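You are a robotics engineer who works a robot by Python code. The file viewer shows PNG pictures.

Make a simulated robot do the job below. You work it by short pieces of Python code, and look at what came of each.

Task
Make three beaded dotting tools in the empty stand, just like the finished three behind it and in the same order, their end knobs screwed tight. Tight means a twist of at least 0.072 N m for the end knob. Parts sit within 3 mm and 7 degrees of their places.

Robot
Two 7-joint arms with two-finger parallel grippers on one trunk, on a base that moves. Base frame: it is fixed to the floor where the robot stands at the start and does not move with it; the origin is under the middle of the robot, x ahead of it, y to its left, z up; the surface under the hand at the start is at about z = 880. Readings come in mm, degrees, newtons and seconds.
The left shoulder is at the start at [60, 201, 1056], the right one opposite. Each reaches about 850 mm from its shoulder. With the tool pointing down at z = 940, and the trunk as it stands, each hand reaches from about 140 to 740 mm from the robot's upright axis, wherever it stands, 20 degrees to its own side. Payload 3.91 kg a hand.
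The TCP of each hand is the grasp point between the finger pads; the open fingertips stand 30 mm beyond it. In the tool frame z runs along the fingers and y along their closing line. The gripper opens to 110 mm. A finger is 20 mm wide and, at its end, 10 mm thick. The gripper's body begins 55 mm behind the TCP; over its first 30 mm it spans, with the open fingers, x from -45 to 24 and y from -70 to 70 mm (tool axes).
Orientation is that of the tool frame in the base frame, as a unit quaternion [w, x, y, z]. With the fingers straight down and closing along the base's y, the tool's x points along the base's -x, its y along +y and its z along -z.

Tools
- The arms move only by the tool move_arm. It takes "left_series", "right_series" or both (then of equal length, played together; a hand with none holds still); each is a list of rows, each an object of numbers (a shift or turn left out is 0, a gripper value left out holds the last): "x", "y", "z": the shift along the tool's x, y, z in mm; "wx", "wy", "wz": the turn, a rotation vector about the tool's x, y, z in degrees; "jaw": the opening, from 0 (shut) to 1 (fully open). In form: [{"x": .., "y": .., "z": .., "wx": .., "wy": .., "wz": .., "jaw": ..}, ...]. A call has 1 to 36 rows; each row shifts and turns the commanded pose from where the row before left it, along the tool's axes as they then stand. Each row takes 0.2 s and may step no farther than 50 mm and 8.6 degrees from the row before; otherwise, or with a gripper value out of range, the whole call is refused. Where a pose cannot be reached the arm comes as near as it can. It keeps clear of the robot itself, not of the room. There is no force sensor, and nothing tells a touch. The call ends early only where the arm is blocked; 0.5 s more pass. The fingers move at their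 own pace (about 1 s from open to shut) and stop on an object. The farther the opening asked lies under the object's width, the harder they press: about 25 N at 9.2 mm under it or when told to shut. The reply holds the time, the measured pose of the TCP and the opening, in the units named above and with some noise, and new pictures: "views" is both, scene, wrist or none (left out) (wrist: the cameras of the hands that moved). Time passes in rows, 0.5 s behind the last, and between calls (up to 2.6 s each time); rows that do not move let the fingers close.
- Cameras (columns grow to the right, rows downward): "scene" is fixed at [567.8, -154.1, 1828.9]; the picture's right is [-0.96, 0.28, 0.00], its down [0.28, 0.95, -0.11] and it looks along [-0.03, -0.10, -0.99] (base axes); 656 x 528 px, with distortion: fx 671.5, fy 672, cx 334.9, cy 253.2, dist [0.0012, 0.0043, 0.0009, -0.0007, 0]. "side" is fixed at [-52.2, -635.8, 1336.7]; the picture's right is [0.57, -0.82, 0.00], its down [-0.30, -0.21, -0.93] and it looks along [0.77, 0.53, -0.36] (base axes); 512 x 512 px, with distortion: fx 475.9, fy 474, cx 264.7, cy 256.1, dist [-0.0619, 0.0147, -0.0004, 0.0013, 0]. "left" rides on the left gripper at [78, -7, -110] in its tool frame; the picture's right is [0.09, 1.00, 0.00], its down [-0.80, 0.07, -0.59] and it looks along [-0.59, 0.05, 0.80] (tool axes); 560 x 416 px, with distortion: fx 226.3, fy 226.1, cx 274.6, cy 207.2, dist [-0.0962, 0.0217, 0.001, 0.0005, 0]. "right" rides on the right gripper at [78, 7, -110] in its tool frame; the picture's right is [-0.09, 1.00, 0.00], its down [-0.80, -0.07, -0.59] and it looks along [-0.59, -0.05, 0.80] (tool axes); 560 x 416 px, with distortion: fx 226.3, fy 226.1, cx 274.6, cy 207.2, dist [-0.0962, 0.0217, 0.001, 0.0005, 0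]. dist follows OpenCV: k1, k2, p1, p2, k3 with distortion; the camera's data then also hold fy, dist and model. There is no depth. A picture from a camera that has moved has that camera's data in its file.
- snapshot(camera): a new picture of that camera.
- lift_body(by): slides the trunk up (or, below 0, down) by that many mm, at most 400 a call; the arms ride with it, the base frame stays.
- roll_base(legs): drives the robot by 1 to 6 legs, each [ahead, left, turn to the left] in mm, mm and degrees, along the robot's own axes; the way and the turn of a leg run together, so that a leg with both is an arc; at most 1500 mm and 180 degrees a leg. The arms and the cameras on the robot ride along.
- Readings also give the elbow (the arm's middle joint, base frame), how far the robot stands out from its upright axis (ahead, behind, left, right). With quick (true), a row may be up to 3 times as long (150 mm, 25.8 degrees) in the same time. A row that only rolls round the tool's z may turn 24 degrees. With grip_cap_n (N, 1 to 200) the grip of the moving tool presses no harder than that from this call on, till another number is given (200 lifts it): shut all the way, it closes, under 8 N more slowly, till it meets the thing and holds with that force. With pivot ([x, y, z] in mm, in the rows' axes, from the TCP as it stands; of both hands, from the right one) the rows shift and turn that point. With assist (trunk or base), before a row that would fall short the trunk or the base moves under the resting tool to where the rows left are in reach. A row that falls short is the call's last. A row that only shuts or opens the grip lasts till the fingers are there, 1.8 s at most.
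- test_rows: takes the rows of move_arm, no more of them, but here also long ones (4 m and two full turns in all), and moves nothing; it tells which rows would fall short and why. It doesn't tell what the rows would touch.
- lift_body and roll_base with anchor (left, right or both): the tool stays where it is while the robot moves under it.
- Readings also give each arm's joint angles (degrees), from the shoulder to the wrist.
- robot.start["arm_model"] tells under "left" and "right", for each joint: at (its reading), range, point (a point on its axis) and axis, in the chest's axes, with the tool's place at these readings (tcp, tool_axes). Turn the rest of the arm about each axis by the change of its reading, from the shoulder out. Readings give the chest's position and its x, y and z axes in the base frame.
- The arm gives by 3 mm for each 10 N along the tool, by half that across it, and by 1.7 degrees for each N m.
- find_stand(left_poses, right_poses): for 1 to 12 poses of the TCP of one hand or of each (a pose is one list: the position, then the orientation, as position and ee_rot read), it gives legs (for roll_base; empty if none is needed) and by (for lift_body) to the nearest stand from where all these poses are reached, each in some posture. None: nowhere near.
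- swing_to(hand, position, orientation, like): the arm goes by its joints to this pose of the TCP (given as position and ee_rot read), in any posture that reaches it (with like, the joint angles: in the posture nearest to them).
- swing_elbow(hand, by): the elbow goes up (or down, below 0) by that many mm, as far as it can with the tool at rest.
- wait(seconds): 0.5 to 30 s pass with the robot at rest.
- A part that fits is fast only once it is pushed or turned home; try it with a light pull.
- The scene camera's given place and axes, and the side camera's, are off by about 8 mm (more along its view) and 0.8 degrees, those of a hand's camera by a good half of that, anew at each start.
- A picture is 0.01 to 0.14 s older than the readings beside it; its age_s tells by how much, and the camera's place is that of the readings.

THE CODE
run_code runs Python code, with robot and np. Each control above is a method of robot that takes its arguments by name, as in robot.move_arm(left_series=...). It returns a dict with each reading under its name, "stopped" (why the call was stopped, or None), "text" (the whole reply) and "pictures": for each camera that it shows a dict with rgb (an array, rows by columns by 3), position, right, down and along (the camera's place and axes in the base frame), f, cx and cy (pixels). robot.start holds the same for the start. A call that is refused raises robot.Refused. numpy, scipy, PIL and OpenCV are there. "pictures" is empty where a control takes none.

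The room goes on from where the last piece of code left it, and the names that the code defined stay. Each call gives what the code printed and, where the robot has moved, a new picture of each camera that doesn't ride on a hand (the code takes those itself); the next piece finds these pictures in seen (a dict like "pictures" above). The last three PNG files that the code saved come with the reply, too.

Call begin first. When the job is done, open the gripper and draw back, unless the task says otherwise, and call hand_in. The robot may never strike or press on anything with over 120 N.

Request:
begin()

```text
The code runs in /workdir/runs/start0.
clock: 0.0
left_position: [376.6, 31.8, 1173.3]
left_ee_rot: [0.0, 0.001, 1.0, -0.001]
left_width: 110.0
left_joint angles: [-45.1, 19.2, -6.1, 84.6, -13.5, 89.2, 40.9]
left_elbow: [135.7, 238.7, 1384.5]
right_position: [367.1, -311.8, 1193.9]
right_ee_rot: [0.0, 0.0, 1.0, 0.0]
right_width: 110.0
right_joint angles: [17.3, -1.0, 19.6, 86.8, -19.7, 94.7, 0.8]
right_elbow: [52.5, -313.6, 1371.2]
trunk travel left (down, up): [-500.0, 90.0]
robot x, y, heading: [1.3, 0.9, 0.1]
stands out: [429.0, 287.0, 309.0, 382.0]
chest position: [1.8, -0.7, 1055.6]
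chest axes: [[1.0, 0.0, -0.0012], [0.0, 1.0, 0.0006], [0.0012, -0.0006, 1.0]]
at 0 s; pictures: scene, side
```

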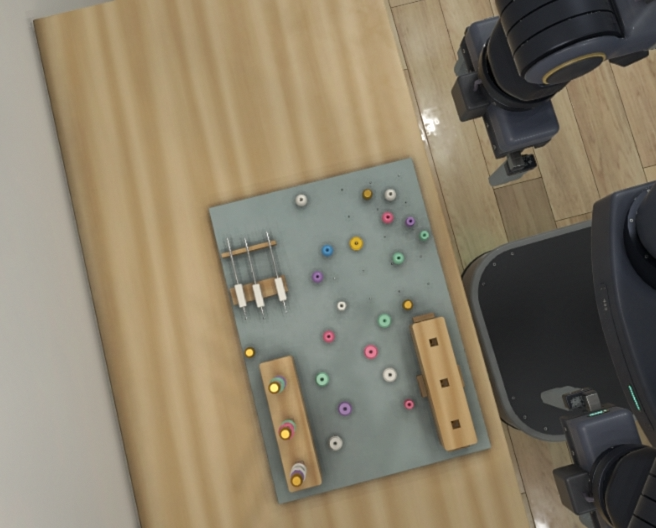

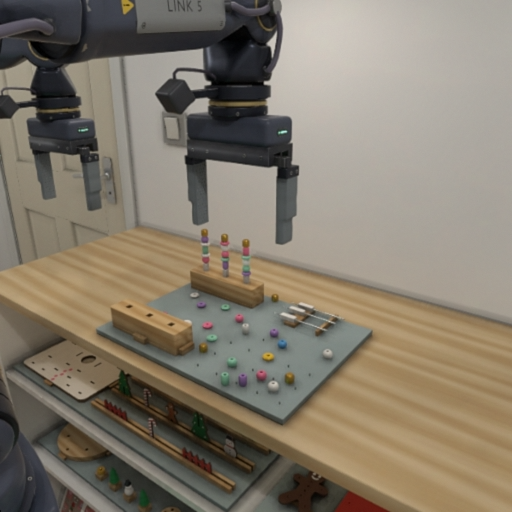

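```python
from PIL import Image
import cv2, json
print(robot.start.keys())
print(robot.start['text'] if 'text' in robot.start else '')
print(json.dumps(robot.start['arm_model'],default=str))
for k,v in robot.start['pictures'].items():
    print(k,{a:b for a,b in v.items() if a!='rgb'})
def save(rgb,name,crop=None,s=1):
    im=Image.fromarray(np.asarray(rgb).astype(np.uint8))
    if crop: im=im.crop(crop)
    if s!=1: im=im.resize((int(im.width*s),int(im.height*s)),Image.LANCZOS)
    im.save(name)
p=robot.start['pictures']
save(p['scene']['rgb'],'a.png',(190,140,510,520),3)
save(p['side']['rgb'],'b.png',(90,210,390,430),4)
r=robot.snapshot(camera='left')
print(r.keys()); print(r['text'])
save(r['pictures']['left']['rgb'],'c.png',None,2)
```

```text
dict_keys(['stopped', 'text', 'clock', 'left_position', 'left_ee_rot', 'left_width', 'left_joint angles', 'left_elbow', 'right_position', 'right_ee_rot', 'right_width', 'right_joint angles', 'right_elbow', 'trunk travel left (down, up)', 'robot x, y, heading', 'stands out', 'chest position', 'chest axes', 'pictures', 'arm_model'])
clock: 0.0
left_position: [376.6, 31.8, 1173.3]
left_ee_rot: [0.0, 0.001, 1.0, -0.001]
left_width: 110.0
left_joint angles: [-45.1, 19.2, -6.1, 84.6, -13.5, 89.2, 40.9]
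left_elbow: [135.7, 238.7, 1384.5]
right_position: [367.1, -311.8, 1193.9]
right_ee_rot: [0.0, 0.0, 1.0, 0.0]
right_width: 110.0
right_joint angles: [17.3, -1.0, 19.6, 86.8, -19.7, 94.7, 0.8]
right_elbow: [52.5, -313.6, 1371.2]
trunk travel left (down, up): [-500.0, 90.0]
robot x, y, heading: [1.3, 0.9, 0.1]
stands out: [429.0, 287.0, 309.0, 382.0]
chest position: [1.8, -0.7, 1055.6]
chest axes: [[1.0, 0.0, -0.0012], [0.0, 1.0, 0.0006], [0.0012, -0.0006, 1.0]]
{"left": {"at": [-45.12, 19.19, -6.06, 84.61, -13.47, 89.23, 40.87], "range": [[-129.0, 129.0], [-84.0, 118.0], [-147.0, 147.0], [2.0, 152.0], [-164.0, 164.0], [-115.0, 115.0], [-172.0, 172.0]], "point": [[58.9, 146.8, -151.0], [58.7, 202.0, 0.2], [82.1, 212.8, 98.3], [136.7, 237.7, 327.1], [212.2, 172.4, 325.9], [372.6, 33.6, 323.4], [372.7, 33.5, 253.4]], "axis": [[-0.0011, 0.3435, 0.9392], [0.7089, 0.6627, -0.2415], [-0.2308, -0.1056, -0.9673], [0.6346, 0.7373, -0.2319], [-0.756, 0.6544, 0.0118], [0.6545, 0.7561, 0.001], [-0.002, 0.0004, 1.0]], "slides": [false, false, false, false, false, false, false], "tcp": [373.0, 33.5, 118.4], "tool_axes": [[-1.0, 0.0001, -0.002], [0.0001, 1.0, -0.0004], [0.002, -0.0004, -1.0]]}, "right": {"at": [17.3, -1.02, 19.6, 86.81, -19.72, 94.67, 0.8], "range": [[-129.0, 129.0], [-84.0, 118.0], [-147.0, 147.0], [2.0, 152.0], [-164.0, 164.0], [-115.0, 115.0], [-172.0, 172.0]], "point": [[58.9, -145.7, -150.8], [58.7, -200.8, 0.4], [56.9, -235.0, 95.9], [52.6, -314.8, 318.6], [152.1, -313.5, 326.8], [363.5, -310.7, 344.4], [363.6, -310.7, 274.4]], "axis": [[0.0011, 0.3423, -0.9396], [0.297, 0.8971, 0.3272], [-0.0181, -0.3373, 0.9412], [-0.0404, 0.9408, 0.3364], [0.9965, 0.0131, 0.0829], [-0.0131, 0.9999, 0.0001], [0.0016, 0.0002, -1.0]], "slides": [false, false, false, false, false, false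, false], "tcp": [363.8, -310.7, 139.4], "tool_axes": [[-1.0, 0.0008, -0.0016], [0.0008, 1.0, 0.0002], [0.0016, 0.0002, -1.0]]}}
scene {'position': array([ 567.8, -154.1, 1828.9]), 'right': array([-0.9587,  0.2845,  0.    ]), 'down': array([ 0.2828,  0.9531, -0.1078]), 'along': array([-0.0307, -0.1034, -0.9942]), 'f': 671.5, 'cx': 334.9, 'cy': 253.2, 'fy': 672.0, 'dist': array([ 0.0012,  0.0043,  0.0009, -0.0007,  0.    ]), 'model': 'radial', 'age_s': 0.054}
right {'position': array([ 288.5, -304.8, 1303.1]), 'right': array([8.99e-02, 9.96e-01, 4.00e-04]), 'down': array([ 0.8012, -0.0726,  0.5939]), 'along': array([ 0.5915, -0.0531, -0.8045]), 'f': 226.3, 'cx': 274.6, 'cy': 207.2, 'fy': 226.1, 'dist': array([-0.0962,  0.0217,  0.001 ,  0.0005,  0.    ]), 'model': 'radial', 'age_s': 0.033}
left {'position': array([ 299.2,   25. , 1284.2]), 'right': array([-8.760e-02,  9.961e-01,  3.000e-04]), 'down': array([0.8012, 0.0703, 0.5943]), 'along': array([ 0.5919,  0.0522, -0.8042]), 'f': 226.3, 'cx': 274.6, 'cy': 207.2, 'fy': 226.1, 'dist': array([-0.0962,  0.0217,  0.001 ,  0.0005,  0.    ]), 'model': 'radial', 'age_s': 0.042}
side {'position': array([ -52.2, -635.8, 1336.7]), 'right': array([ 0.5698, -0.8218,  0.    ]), 'down': array([-0.2987, -0.2071, -0.9316]), 'along': array([ 0.7656,  0.5308, -0.3635]), 'f': 475.9, 'cx': 264.7, 'cy': 256.1, 'fy': 474.0, 'dist': array([-0.0619,  0.0147, -0.0004,  0.0013,  0.    ]), 'model': 'radial', 'age_s': 0.052}
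dict_keys(['stopped', 'text', 'taken', 'pictures'])
taken
at 0 s; pictures: a.png, b.png, c.png
```

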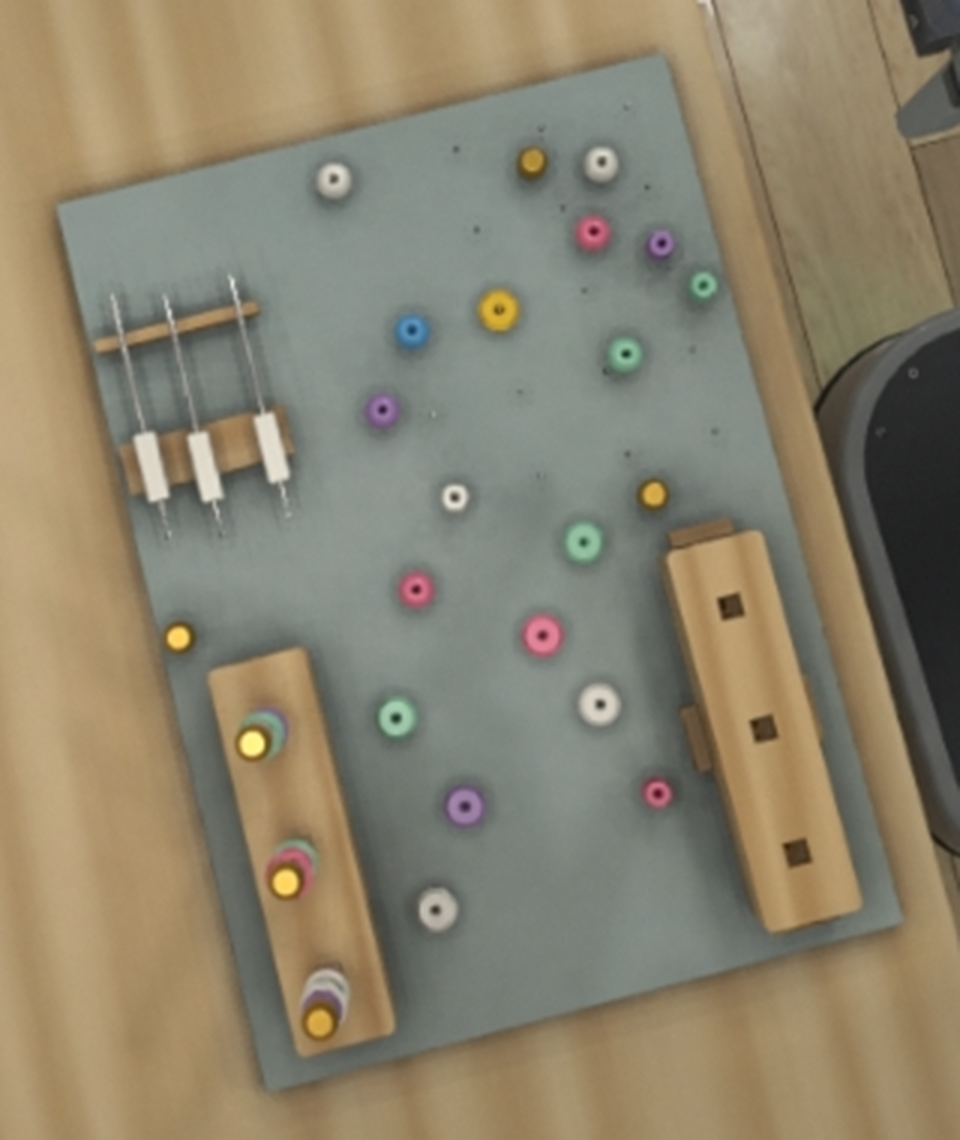

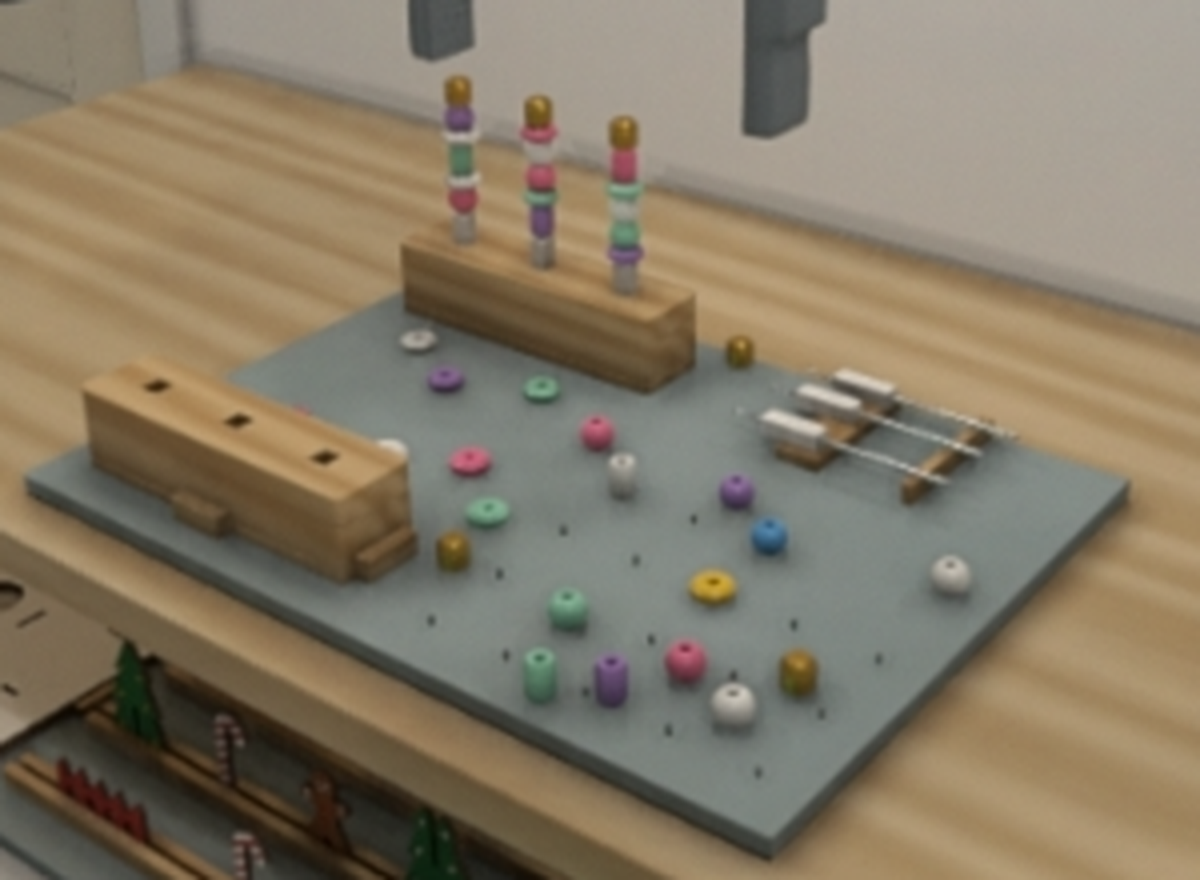

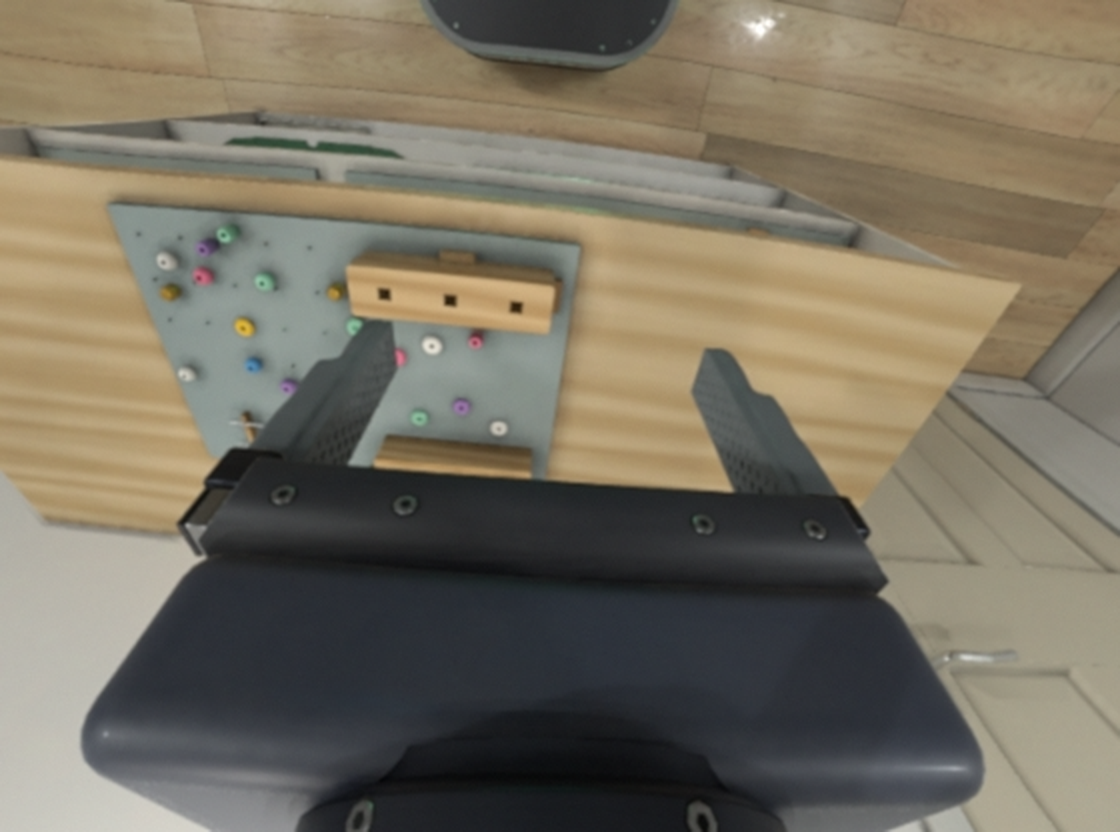

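```python
import time
from scipy.spatial.transform import Rotation as Rot
np.set_printoptions(precision=2,suppress=True,linewidth=160)
def camR(c): return np.stack([c['right'],c['down'],c['along']],1)
def Kof(c): return np.array([[c['f'],0,c['cx']],[0,c.get('fy',c['f']),c['cy']],[0,0,1.]])
def ray(c,uv):
    n=cv2.undistortPointsIter(np.array(uv,float).reshape(-1,1,2),Kof(c),np.array(c['dist'],float),None,None,(3,50,1e-9)).reshape(-1,2)
    d=np.c_[n,np.ones(len(n))]@camR(c).T
    return d/np.linalg.norm(d,axis=1,keepdims=True)
def onz(c,uv,z):
    d=ray(c,uv); t=(z-c['position'][2])/d[:,2]
    return (c['position']+d*t[:,None]).squeeze()
def proj(c,P):
    P=np.array(P,float).reshape(-1,3); q=(P-c['position'])@camR(c)
    x=q[:,0]/q[:,2];y=q[:,1]/q[:,2];k1,k2,p1,p2,k3=c['dist'];r2=x*x+y*y
    f=1+k1*r2+k2*r2*r2+k3*r2**3
    xd=x*f+2*p1*x*y+p2*(r2+2*x*x); yd=y*f+p1*(r2+2*y*y)+2*p2*x*y
    return np.c_[c['f']*xd+c['cx'],c['fy']*yd+c['cy']].squeeze()
def tri(obs):
    A=np.zeros((3,3));b=np.zeros(3)
    for c,uv in obs:
        d=ray(c,uv)[0];M=np.eye(3)-np.outer(d,d);A+=M;b+=M@c['position']
    return np.linalg.solve(A,b)
S=robot.start['pictures']
sc=lambda u,v:(190+(u+.5)/3-.5,140+(v+.5)/3-.5)
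sd=lambda u,v:(90+(u+.5)/4-.5,210+(v+.5)/4-.5)
pairs={'wr1':((333,180),(951,563)),'wr2':((601,162),(733,693)),'knobA':((532,161),(798,658)),'pr1':((593,231),(686,648)),'pucyl':((661,243),(611,660)),'gcyl':((703,285),(540,655)),'yd':((499,310),(713,582)),'blue':((412,330),(769,525)),'gr':((625,354),(568,595)),'pur':((382,410),(737,482)),'wcyl':((454,497),(622,460)),'knobB':((653,494),(453,540)),'gd1':((583,542),(488,508)),'pr2':((416,589),(597,422)),'pd':((542,635),(470,457)),'gd2':((396,718),(541,385)),'pud':((465,806),(446,375)),'wd2':((437,909),(418,337)),'knobC':((178,637),(739,342)),
'h1':((797,852),(157,385)),'h2':((763,728),(237,420)),'h3':((731,605),(325,457)),'t1':((319,1021),(458,80)),'t2':((286,882),(538,101)),'t3':((253,743),(623,121)),
'matc1':((663,55),(771,838)),'matc2':((58,205),(1128,480)),'matc3':((902,918),(27,476)),'rodtip1':((231,276),(947,483)),'rodtip2':((165,296),(982,454)),'rodtip3':((113,296),(1016,437)),'ball1':((288,516),(740,410)),'hd1':((271,447),(792,423))}
for k,(a,b) in pairs.items():
    print(k,tri([(S['scene'],sc(*a)),(S['side'],sd(*b))]))
save(S['right']['rgb'],'a.png',None,2)
```

```text
wr1 [ 563.57 -335.82  903.78]
wr2 [ 441.01 -308.92  901.28]
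knobA [ 471.96 -318.25  902.78]
pr1 [ 454.08 -278.51  901.81]
pucyl [ 426.03 -263.51  906.46]
gcyl [ 413.19 -239.26  906.34]
yd [ 506.15 -255.93  895.71]
blue [ 547.65 -257.28  902.95]
gr [ 456.48 -218.91  902.26]
pur [ 571.18 -225.45  902.47]
wcyl [ 550.51 -177.21  907.77]
knobB [ 462.43 -152.91  901.62]
gd1 [ 499.11 -140.89  895.28]
pr2 [ 578.63 -141.82  903.87]
pd [ 529.07 -105.16  895.83]
gd2 [603.5  -87.94 897.16]
pud [584.53 -41.37 897.01]
wd2 [609.08  -0.79 897.36]
knobC [ 687.8  -151.12  905.23]
h1 [450.08  14.77 931.04]
h2 [448.52 -40.36 930.62]
h3 [446.7  -96.07 930.82]
t1 [ 658.47    6.29 1025.82]
t2 [ 656.84  -48.19 1025.26]
t3 [ 654.75 -103.36 1026.19]
matc1 [ 395.91 -353.71  885.95]
matc2 [ 690.56 -362.65  891.65]
matc3 [407.32  64.6  885.92]
rodtip1 [ 620.84 -304.85  904.5 ]
rodtip2 [ 653.02 -305.15  904.4 ]
rodtip3 [ 675.83 -311.59  905.01]
ball1 [ 625.91 -190.84  904.59]
hd1 [ 624.   -222.37  908.2 ]
at 0 s; pictures: a.png
```

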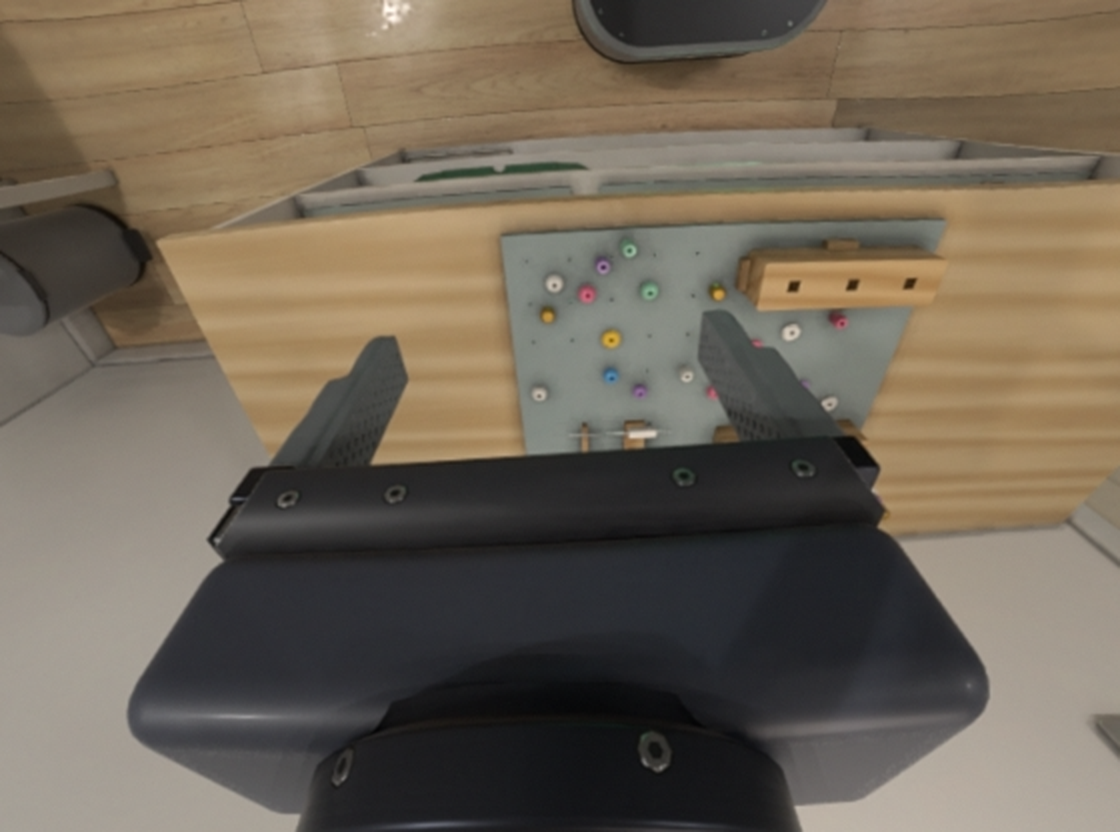

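```python
def q2R(q): return Rot.from_quat([q[1],q[2],q[3],q[0]]).as_matrix()
def R2q(R):
    q=Rot.from_matrix(R).as_quat(); return [q[3],q[0],q[1],q[2]]
rs=[robot.wait(seconds=0.5) for i in range(8)]
for h in ['left','right']:
    P=np.array([r[h+'_position'] for r in rs]);Q=np.array([r[h+'_ee_rot'] for r in rs])
    print(h,P.mean(0),P.std(0),Q.mean(0)*1000,Q.std(0)*1000)
print(rs[-1]['right_position'],rs[-1]['right_ee_rot'],rs[-1]['right_width'],rs[-1]['right_joint angles'])
R0=np.diag([-1.,1,-1])
CMD={}
for h in ['left','right']:
    CMD[h]=[np.mean([r[h+'_position'] for r in rs],0),Rot.from_matrix([q2R(r[h+'_ee_rot']) for r in rs]).mean().as_matrix()]
LAST={'r':rs[-1]}
def Rz(a): return Rot.from_euler('z',a,degrees=True).as_matrix()
def Ry(a): return Rot.from_euler('y',a,degrees=True).as_matrix()
def Rx(a): return Rot.from_euler('x',a,degrees=True).as_matrix()
def mkrows(p0,Ra,p1,Rb,step=30,astep=7,jaw=None,nmin=1):
    w=Rot.from_matrix(Ra.T@Rb).as_rotvec(); ang=np.degrees(np.linalg.norm(w))
    n=int(max(nmin,np.ceil(np.linalg.norm(p1-p0)/step),np.ceil(ang/astep)))
    rows=[];R=Ra.copy();dR=Rot.from_rotvec(w/n).as_matrix();wd=np.degrees(w/n)
    for i in range(n):
        d=R.T@((p1-p0)/n)
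        row=dict(x=float(d[0]),y=float(d[1]),z=float(d[2]),wx=float(wd[0]),wy=float(wd[1]),wz=float(wd[2]))
        if jaw is not None: row['jaw']=float(jaw)
        rows.append(row);R=R@dR
    return rows
def pose(h,r=None):
    r=r or LAST['r']; return np.array(r[h+'_position'],float),q2R(r[h+'_ee_rot'])
def err(h,r=None):
    p,R=pose(h,r); return p-CMD[h][0],np.degrees(Rot.from_matrix(R@CMD[h][1].T).as_rotvec())
class Stop(Exception): pass
def goto(h,p=None,R=None,jaw=None,step=30,astep=7,views=None,nmin=1,verbose=True,**kw):
    p0,Ra=CMD[h]; p=p0.copy() if p is None else np.array(p,float); R=Ra if R is None else R
    rows=mkrows(p0,Ra,p,R,step,astep,jaw,nmin)
    for i in range(0,len(rows),36):
        a={h+'_series':rows[i:i+36]}; a.update(kw)
        if views and i+36>=len(rows): a['views']=views
        r=robot.move_arm(**a); LAST['r']=r
        if r['stopped']:
            print(r['text']); CMD[h]=list(pose(h)); raise Stop(r['stopped'])
    CMD[h]=[p,R]
    e=err(h)
    if verbose: print(h,'at',pose(h)[0],'err',e[0],e[1],'w',r[h+'_width'])
    return r
def test(h,p,R,**kw):
    rows=mkrows(CMD[h][0],CMD[h][1],np.array(p,float),R,60,10)
    return robot.test_rows(**{h+'_series':rows})['text']
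r=goto('right',[500,-250,985],R0,views='wrist')
print(r['text'])
c=r['pictures']['right']; print({a:b for a,b in c.items() if a!='rgb'})
save(c['rgb'],'a.png',None,2)
```

```text
left [ 376.8    31.3  1173.76] [0.   0.   0.05] [  -1.    1. 1000.    0.] [0. 0. 0. 0.]
right [ 367.4  -312.24 1194.19] [0.   0.05 0.03] [  -1.    0. 1000.    0.] [0. 0. 0. 0.]
[367.4, -312.2, 1194.2] [-0.001, 0.0, 1.0, 0.0] 110.0 [17.3, -0.9, 19.6, 86.7, -19.7, 94.8, 0.7]
right at [ 497.6 -249.6  986.3] err [-2.4  0.4  1.3] [ 0.    0.11 -0.11] w 110.0
clock: 6.9
left_position: [376.7, 32.1, 1173.4]
left_ee_rot: [-0.001, 0.001, 1.0, 0.0]
left_width: 110.0
left_joint angles: [-45.2, 19.1, -6.0, 84.6, -13.5, 89.3, 40.9]
left_elbow: [137.9, 236.2, 1382.1]
right_position: [497.6, -249.6, 986.3]
right_ee_rot: [-0.001, 0.001, 1.0, 0.0]
right_width: 110.0
right_joint angles: [11.5, 29.8, 16.6, 90.0, -31.1, 65.8, 17.3]
right_elbow: [224.4, -330.2, 1319.1]
right joints allow a turn about the tool's z of: [210.0, -210.0]
trunk travel left (down, up): [-500.0, 90.0]
robot x, y, heading: [1.3, 0.9, 0.1]
stands out: [546.0, 287.0, 310.0, 406.0]
chest position: [2.3, -0.7, 1055.6]
chest axes: [[1.0, 0.0, -0.0017], [0.0, 1.0, 0.0005], [0.0017, -0.0005, 1.0]]
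{'position': array([ 419.8, -241.3, 1096.2]), 'right': array([0.09, 1.  , 0.  ]), 'down': array([ 0.8 , -0.07,  0.59]), 'along': array([ 0.59, -0.05, -0.8 ]), 'f': 226.3, 'cx': 274.6, 'cy': 207.2, 'fy': 226.1, 'dist': array([-0.1 ,  0.02,  0.  ,  0.  ,  0.  ]), 'model': 'radial', 'age_s': 0.056}
at 7 s; pictures: scene, side, a.png
```

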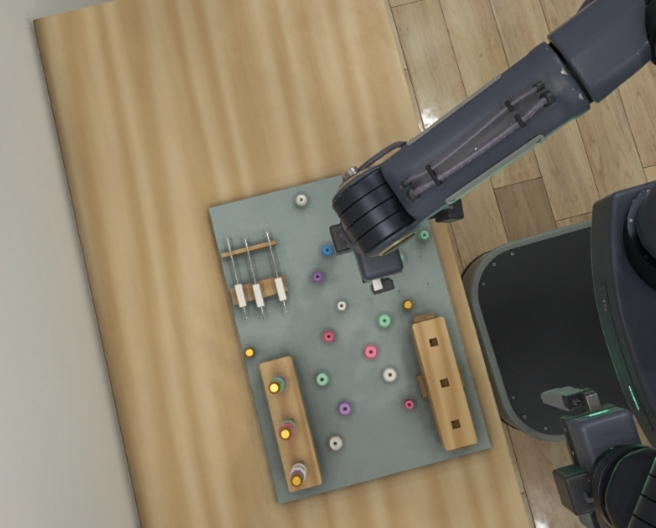

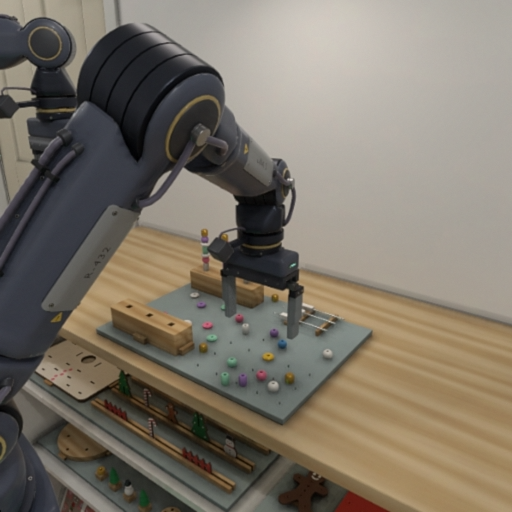

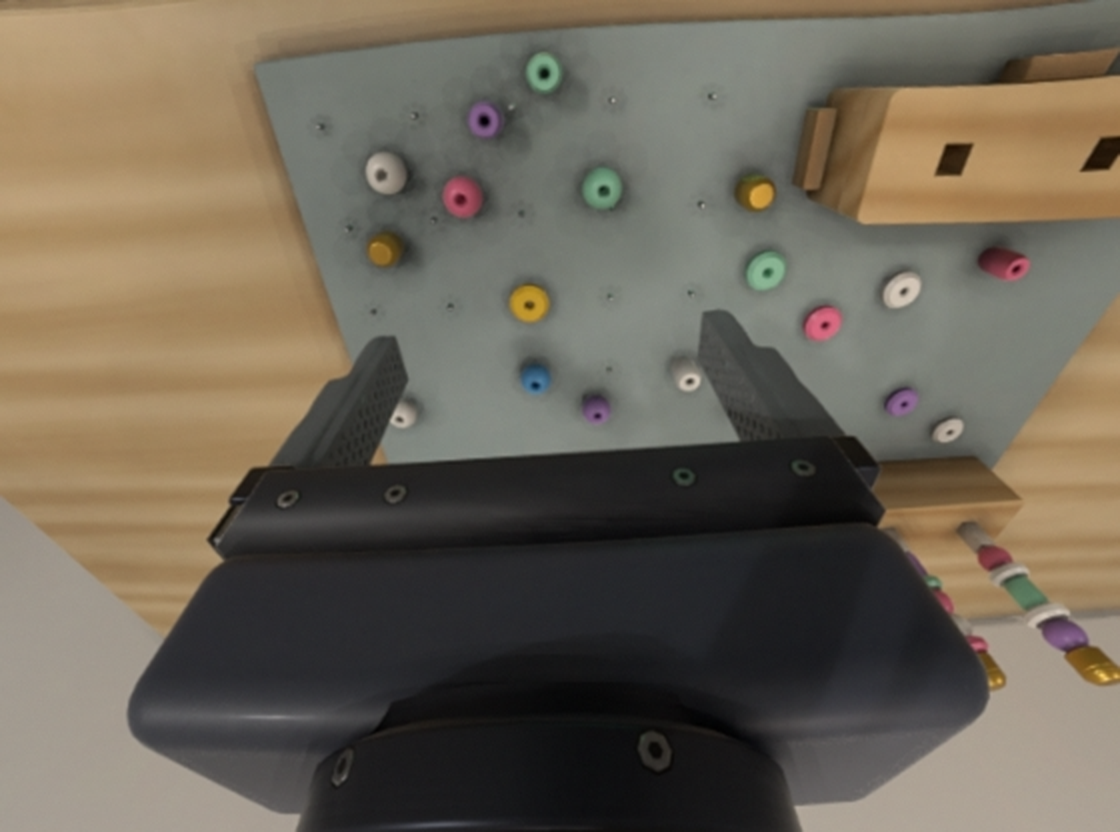

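```python
import pickle
PICS=[]
def snap(h,tag='',n=1):
    ims=[];
    for i in range(n):
        c=robot.snapshot(camera=h)['pictures'][h]; ims.append(c['rgb'].astype(np.float32))
    c=dict(c); c['rgb']=np.mean(ims,0); c['cam']=h; c['tag']=tag
    if h in('left','right'):
        c['tcp'],c['R']=pose(h); c['w']=LAST['r'][h+'_width']; c['joints']=LAST['r'][h+'_joint angles']
    c['id']=len(PICS); PICS.append(c); return c
def wait(s=0.5):
    LAST['r']=robot.wait(seconds=s); return LAST['r']
for i in range(3):
    wait(); print(err('right'))
c1=snap('right');c2=snap('right')
print((c1['rgb']-c2['rgb']).std(), c1['position'],c2['position'])
PICS.clear()
snap('right','cal',4)
for p,R in [([500,-180,985],R0),([560,-250,985],R0),([470,-300,965],R0),([500,-250,975],Rz(45)@R0),([500,-250,975],Rz(90)@R0),([500,-250,975],Rz(-45)@R0),([500,-250,975],Rz(-90)@R0),([520,-220,1040],R0)]:
    goto('right',p,R); wait(1.0); print('   ',err('right')); snap('right','cal',4)
def sheet(cs,name,cols=3,s=1,crop=None):
    ims=[np.clip(c['rgb'] if isinstance(c,dict) else c,0,255).astype(np.uint8) for c in cs]
    if crop: ims=[i[crop[1]:crop[3],crop[0]:crop[2]] for i in ims]
    if s!=1: ims=[cv2.resize(i,None,fx=s,fy=s,interpolation=cv2.INTER_CUBIC) for i in ims]
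    H=max(i.shape[0] for i in ims);W=max(i.shape[1] for i in ims)
    rows=(len(ims)+cols-1)//cols; o=np.zeros((rows*H,min(cols,len(ims))*W,3),np.uint8)
    for k,i in enumerate(ims): o[k//cols*H:k//cols*H+i.shape[0],k%cols*W:k%cols*W+i.shape[1]]=i
    Image.fromarray(o).save(name)
sheet(PICS,'a.png',3,1,(0,0,560,280))
```

```text
(array([-2.5,  0.5,  1.2]), array([0.  , 0.11, 0.  ]))
(array([-2.5,  0.5,  1.1]), array([0.  , 0.11, 0.  ]))
(array([-2.5,  0.5,  1.2]), array([0.  , 0.11, 0.  ]))
2.6162703 [ 419.8 -241.3 1096.1] [ 419.8 -241.3 1096.1]
right at [ 497.5 -178.7  986.5] err [-2.5  1.3  1.5] [-0.11  0.11 -0.11] w 110.0
    (array([-2.1,  1.1,  1.7]), array([0.  , 0.11, 0.  ]))
right at [ 558.2 -250.9  985.8] err [-1.8 -0.9  0.8] [0.23 0.11 0.  ] w 110.0
    (array([-2.3,  0.3,  0.5]), array([0.11, 0.11, 0.  ]))
right at [ 468.9 -298.7  967.4] err [-1.1  1.3  2.4] [0.11 0.   0.  ] w 110.0
    (array([-0.7,  1.5,  2.4]), array([0.11, 0.11, 0.  ]))
right at [ 499.2 -249.1  977.2] err [-0.8  0.9  2.2] [-0.06 -0.15  0.03] w 110.0
    (array([-0.5,  0.7,  2.1]), array([ 0.09, -0.21, -0.08]))
right at [ 500.3 -249.1  976.1] err [0.3 0.9 1.1] [0.24 0.08 0.  ] w 110.0
    (array([0.3, 1. , 1. ]), array([ 0.24,  0.08, -0.16]))
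right at [ 500.  -249.4  976.4] err [0.  0.6 1.4] [ 0.36 -0.03 -0.28] w 110.0
    (array([-0.1,  0.5,  1.2]), array([ 0.36, -0.03,  0.08]))
right at [ 499.6 -249.1  975.9] err [-0.4  0.9  0.9] [ 0.16  0.   -0.  ] w 110.0
    (array([-0.4,  0.7,  0.9]), array([0.16, 0.  , 0.16]))
right at [ 519.1 -219.5 1040.9] err [-0.9  0.5  0.9] [0.23 0.11 0.23] w 110.0
    (array([-1. ,  0.4,  1. ]), array([ 0.34, -0.11,  0.  ]))
at 33 s; pictures: scene, side, a.png
```

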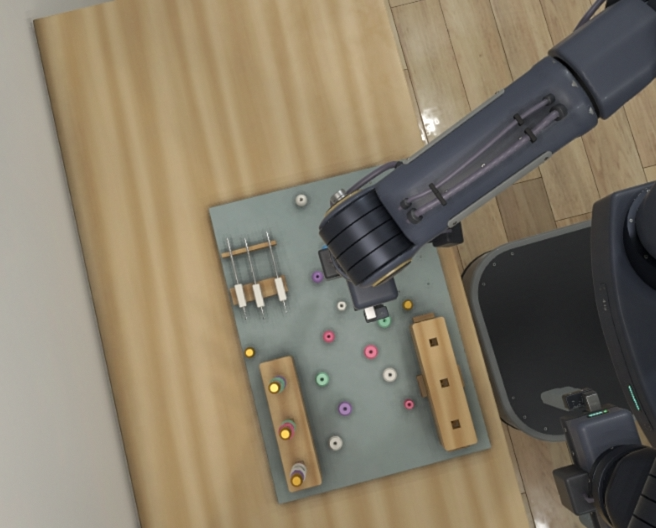

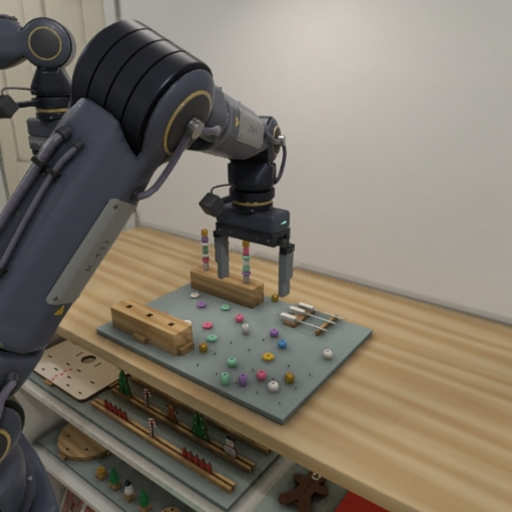

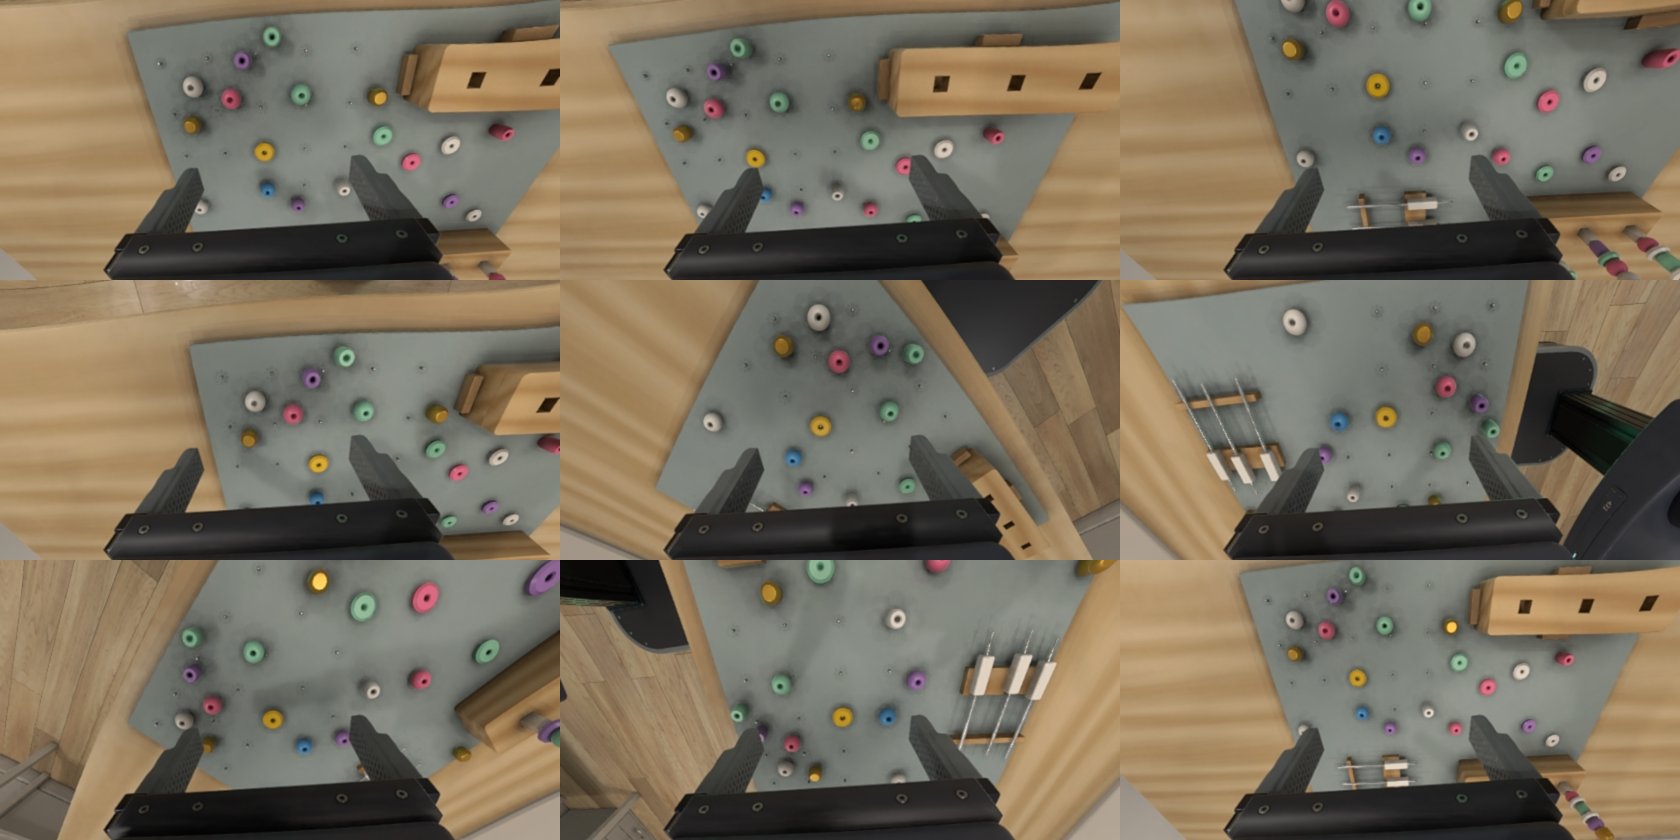

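```python
for p,R in [([500,-230,1005],Rx(25)@R0),([500,-270,1005],Rx(-25)@R0),([470,-250,1000],Ry(30)@R0),([500,-250,985],Ry(-25)@R0),([540,-250,1000],Ry(-25)@R0),([590,-260,975],R0),([520,-220,1010],R0),([500,-130,1000],R0),([540,-110,1000],R0)]:
    goto('right',p,R); wait(1.0); snap('right','cal',4)
sheet(PICS[9:],'a.png',3,1,(0,0,560,280))
```

```text
right at [ 500.1 -229.8 1005.8] err [0.1 0.2 0.8] [ 0.07 -0.11 -0.02] w 110.0
right at [ 499.1 -269.5 1006.7] err [-0.9  0.5  1.7] [-0.18 -0.14 -0.09] w 110.0
right at [ 468.5 -249.6 1000.8] err [-1.5  0.4  0.8] [ 0.27 -0.34 -0.31] w 110.0
right at [ 498.7 -248.6  986.9] err [-1.3  1.4  1.9] [-0.09 -0.07 -0.14] w 110.0
right at [ 539.7 -250.2 1000.7] err [-0.3 -0.2  0.7] [-0.09  0.18 -0.14] w 110.0
right at [ 589.4 -259.1  976.2] err [-0.6  0.9  1.2] [ 0.23  0.23 -0.11] w 110.0
right at [ 519.2 -219.1 1011. ] err [-0.8  0.9  1. ] [ 0.    0.   -0.23] w 110.0
right at [ 498.8 -129.3  999.8] err [-1.2  0.7 -0.2] [ 0.    0.11 -0.23] w 110.0
right at [ 539.1 -110.  1000.7] err [-0.9  0.   0.7] [ 0.    0.23 -0.23] w 110.0
at 54 s; pictures: scene, side, a.png
```

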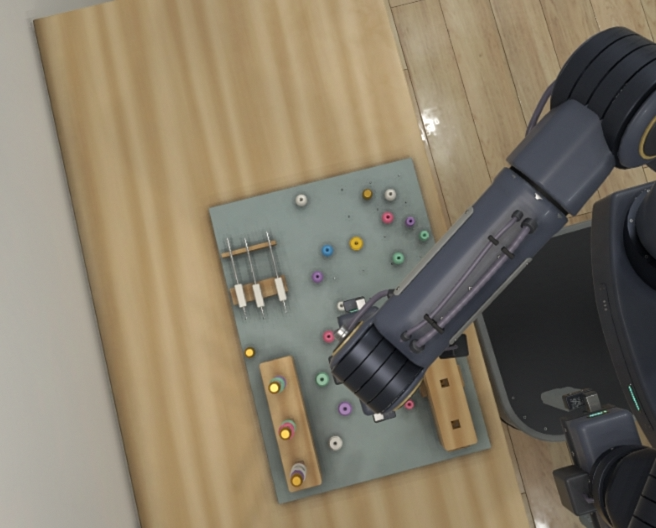

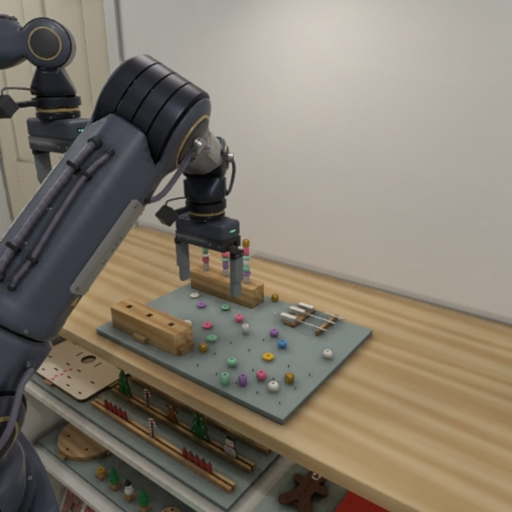

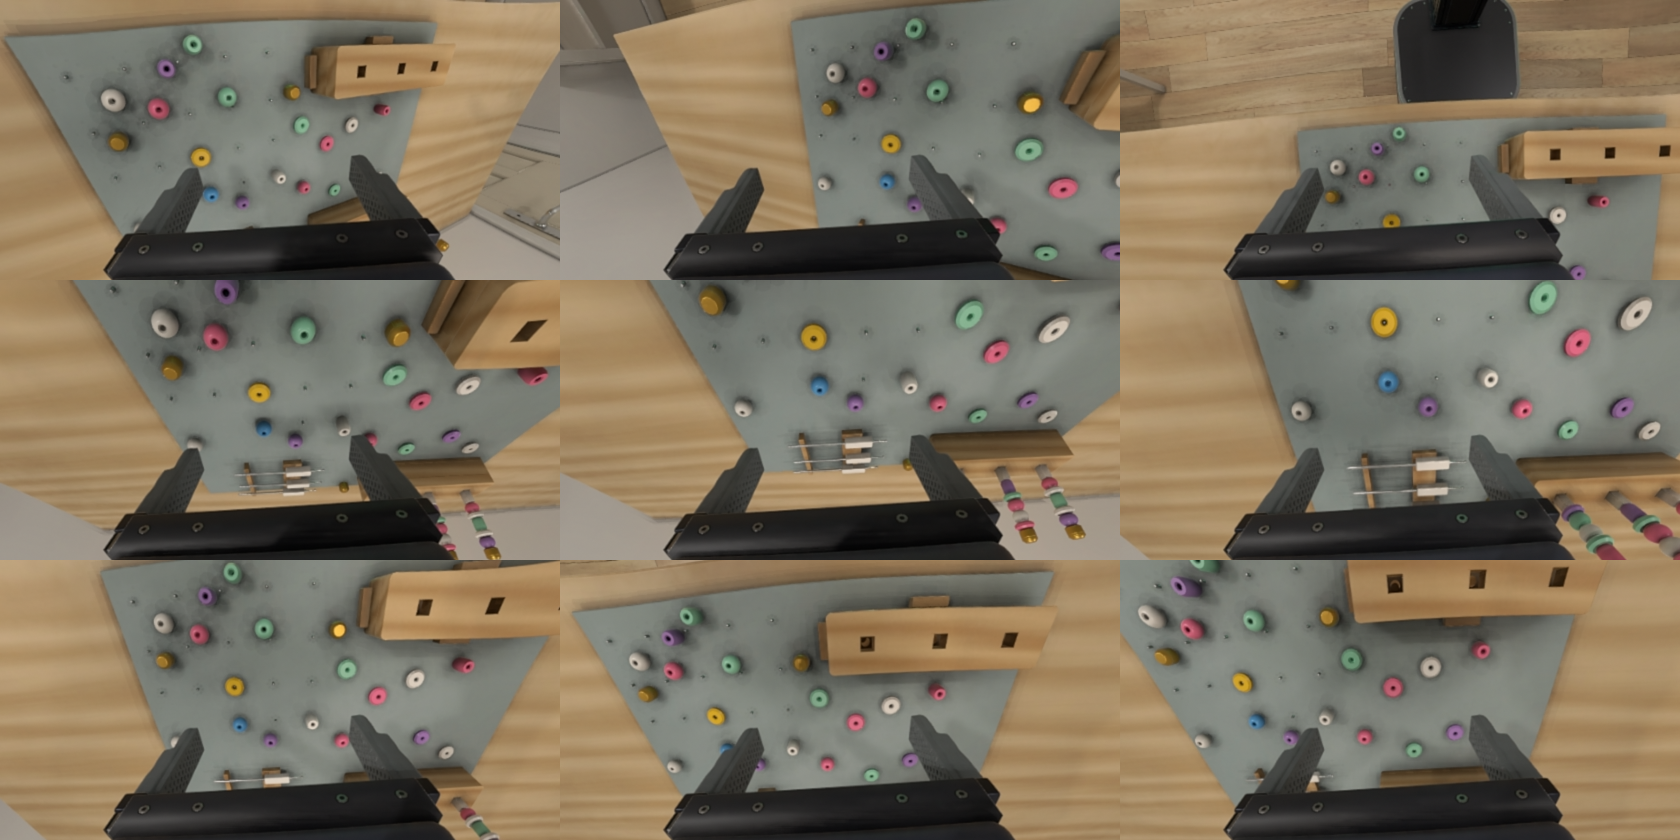

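```python
from scipy.optimize import least_squares
from scipy import ndimage as ndi
ROUGH={'pr1':[454,-278.5,895],'pucyl':[426,-263.5,897],'gcyl':[413,-239,897],'yd':[506,-256,891],'blue':[547.6,-257,895],'gr':[456.5,-219,895],'pur':[571,-225,895],'gd1':[499,-141,891],'pr2':[578.6,-142,895],'pd':[529,-105,891],'gd2':[603.5,-88,891],'pud':[584.5,-41,891],'pcyl':[497,-26,897],
 'wr1':[563.6,-336,895],'wr2':[441,-309,895],'wcyl':[550.5,-177,897],'wd1':[510,-70,891],'wd2':[609,-1,891],'knobA':[472,-318,895],'knobB':[462,-153,895],'knobC':[688,-151,895]}
ROUGH['pcyl'][:2]=onz(S['scene'],sc(657,793),907)[:2]; ROUGH['wd1'][:2]=onz(S['scene'],sc(599,704),896)[:2]
COL={'pr1':'p','pr2':'p','pd':'p','pcyl':'p','pucyl':'u','pur':'u','pud':'u','gcyl':'g','gr':'g','gd1':'g','gd2':'g','yd':'y','blue':'b','wr1':'w','wr2':'w','wcyl':'w','wd1':'w','wd2':'w','knobA':'y','knobB':'y','knobC':'y'}
def chan(rgb,col):
    R,G,B=rgb[...,0],rgb[...,1],rgb[...,2];s=R+G+B+30
    return {'p':(R-G)/s,'u':(B+R-2*G)/s,'g':(2*G-R-B)/s,'y':(R+G-2*B)/s,'b':(B-R)/s,'w':R/255}[col]
def blob(c,uv,col,rad,U=4,frac=0.5,ret=False):
    u0,v0=int(round(uv[0])),int(round(uv[1]));r=int(rad)
    H,W=c['rgb'].shape[:2]
    if u0-r<0 or v0-r<0 or u0+r>=W or v0+r>=H: 
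        if not(0<=u0<W and 0<=v0<H): return None
    x0,y0=max(0,u0-r),max(0,v0-r)
    sub=c['rgb'][y0:v0+r+1,x0:u0+r+1].astype(np.float32)
    sub=cv2.resize(sub,None,fx=U,fy=U,interpolation=cv2.INTER_CUBIC)
    ch=chan(sub,col); bg=np.median(np.r_[ch[0],ch[-1],ch[:,0],ch[:,-1]])
    yy,xx=np.mgrid[:ch.shape[0],:ch.shape[1]]; d=np.hypot((xx+.5)/U-.5+x0-uv[0],(yy+.5)/U-.5+y0-uv[1])
    fg=np.percentile(ch[d<rad*0.4],80)
    if fg-bg<0.05: return None
    m=ndi.binary_fill_holes(ch>bg+frac*(fg-bg)); lab,n=ndi.label(m)
    if n==0: return None
    cnt=np.bincount(lab[d<rad*0.45],minlength=n+1);cnt[0]=0;k=cnt.argmax()
    if cnt[k]==0: return None
    m=lab==k
    if m[0].any() or m[-1].any() or m[:,0].any() or m[:,-1].any(): return None
    cont=max(cv2.findContours(m.astype(np.uint8),cv2.RETR_EXTERNAL,cv2.CHAIN_APPROX_NONE)[0],key=len)
    hull=cv2.convexHull(cont)[:,0].astype(float); pts=(hull+.5)/U-.5+[x0,y0]
    M=cv2.moments(pts.astype(np.float32)); 
    if M['m00']<10: return None
    return dict(uv=np.array([M['m10']/M['m00'],M['m01']/M['m00']]),area=M['m00'],sol=m.sum()/U/U/M['m00'],pts=(cont[:,0]+.5)/U-.5+[x0,y0],hull=pts)
# gripper mask (open jaws) from the dark pixels common to all views
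st=np.array([c['rgb'].mean(2) for c in PICS]); GM=ndi.binary_dilation(ndi.binary_opening((st.std(0)<22)&(st.mean(0)<100),iterations=2),iterations=3); GM[:150]=False
def collect(pics,P,cf=lambda c:c,names=None):
    O=[]
    for c in pics:
        cc=cf(c)
        for k in names or P:
            if COL[k]=='w' or k.startswith('knob'): continue
            q=(np.array(P[k])-cc['position'])@camR(cc)
            if q[2]<50 or np.hypot(q[0],q[1])/q[2]>1.5: continue
            uv=proj(cc,P[k]); rad=c['f']*19/q[2]
            b=blob(c,uv,COL[k],rad)
            if b is None or b['sol']<0.93: continue
            pp=np.round(b['pts']).astype(int)
            if c['cam']=='right' and GM[np.clip(pp[:,1],0,415),np.clip(pp[:,0],0,559)].any(): continue
            O.append((c['id'],k,b['uv'],b))
    return O
OBS=collect(PICS,ROUGH); print(len(OBS))
HE={'right':np.zeros(6),'left':np.zeros(6)}
def cor(c,d=None):
    if c.get('corrected'): return c
    d=HE[c['cam']] if d is None else d
    R=camR(c); U_,_,Vt=np.linalg.svd(R);R=U_@Vt
    R2=R@Rot.from_rotvec(np.radians(d[3:6])).as_matrix()
    o=dict(c);o['position']=c['position']+R@d[:3];o['right'],o['down'],o['along']=R2.T;o['corrected']=True
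    return o
def ba(OBS,P,cam='right'):
    names=sorted({o[1] for o in OBS})
    def f(x):
        cs={i:cor(PICS[i],x[:6]) for i in {o[0] for o in OBS}}
        X=x[6:].reshape(-1,3)
        return np.concatenate([proj(cs[o[0]],X[names.index(o[1])])-o[2] for o in OBS])
    x0=np.r_[HE[cam],np.array([P[k] for k in names],float).ravel()]
    s=least_squares(f,x0,loss='soft_l1',f_scale=0.5)
    return s.x[:6],{k:s.x[6:].reshape(-1,3)[i] for i,k in enumerate(names)},s.fun.reshape(-1,2)
d,PB,res=ba(OBS,ROUGH); HE['right']=d; print(d,np.sqrt((res**2).mean()),np.median(abs(res)))
P2=dict(ROUGH);P2.update(PB)
OBS=collect(PICS,P2,cor); d,PB,res=ba(OBS,P2); HE['right']=d; print(len(OBS),d,np.sqrt((res**2).mean()),np.median(abs(res)))
for k in PB: print(k,PB[k])
ids=np.array([o[0] for o in OBS])
for i in range(len(PICS)): print(i,(ids==i).sum(),res[ids==i].mean(0),res[ids==i].std(0))
Image.fromarray((GM*255).astype(np.uint8)).save('a.png')
```

```text
154
[ 0.49  4.43 -7.75 -0.21  0.07 -0.22] 0.6524205420521517 0.4101414546696134
157 [ 0.43  4.32 -7.83 -0.25  0.09 -0.21] 0.6480452970053652 0.3928619391185677
blue [ 548.23 -260.24  897.47]
gcyl [ 411.96 -243.15  902.25]
gd1 [ 497.77 -144.08  894.18]
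gd2 [603.47 -90.3  893.67]
gr [ 455.29 -222.51  897.71]
pcyl [497.95 -27.46 901.89]
pd [ 528.05 -108.05  894.06]
pr1 [ 453.46 -282.19  897.96]
pr2 [ 578.63 -144.23  897.82]
pucyl [ 425.45 -267.22  902.45]
pud [583.77 -43.86 894.29]
pur [ 571.26 -228.15  898.24]
yd [ 505.97 -259.07  894.12]
0 11 [-0.7   0.56] [0.2  0.13]
1 8 [0.37 0.23] [0.35 0.24]
2 8 [ 0.43 -1.44] [0.1  0.24]
3 8 [ 0.   -0.87] [0.27 0.17]
4 8 [-0.84 -0.67] [0.27 0.18]
5 5 [-0.16  0.71] [0.17 0.15]
6 10 [-0.05  0.18] [0.21 0.23]
7 6 [-0.11  0.16] [0.26 0.34]
8 12 [0.28 0.19] [0.27 0.26]
9 10 [0.12 0.66] [0.19 0.38]
10 9 [ 0.1  -0.29] [0.16 0.32]
11 5 [0.17 0.16] [0.25 0.13]
12 10 [0.59 0.14] [0.25 0.24]
13 8 [-1.7  -0.03] [0.29 0.22]
14 8 [0.35 0.55] [0.12 0.19]
15 11 [-0.28 -0.72] [0.3  0.35]
16 9 [ 0.72 -0.05] [0.32 0.19]
17 11 [-0.73 -0.4 ] [0.91 0.39]
at 54 s; pictures: a.png
```

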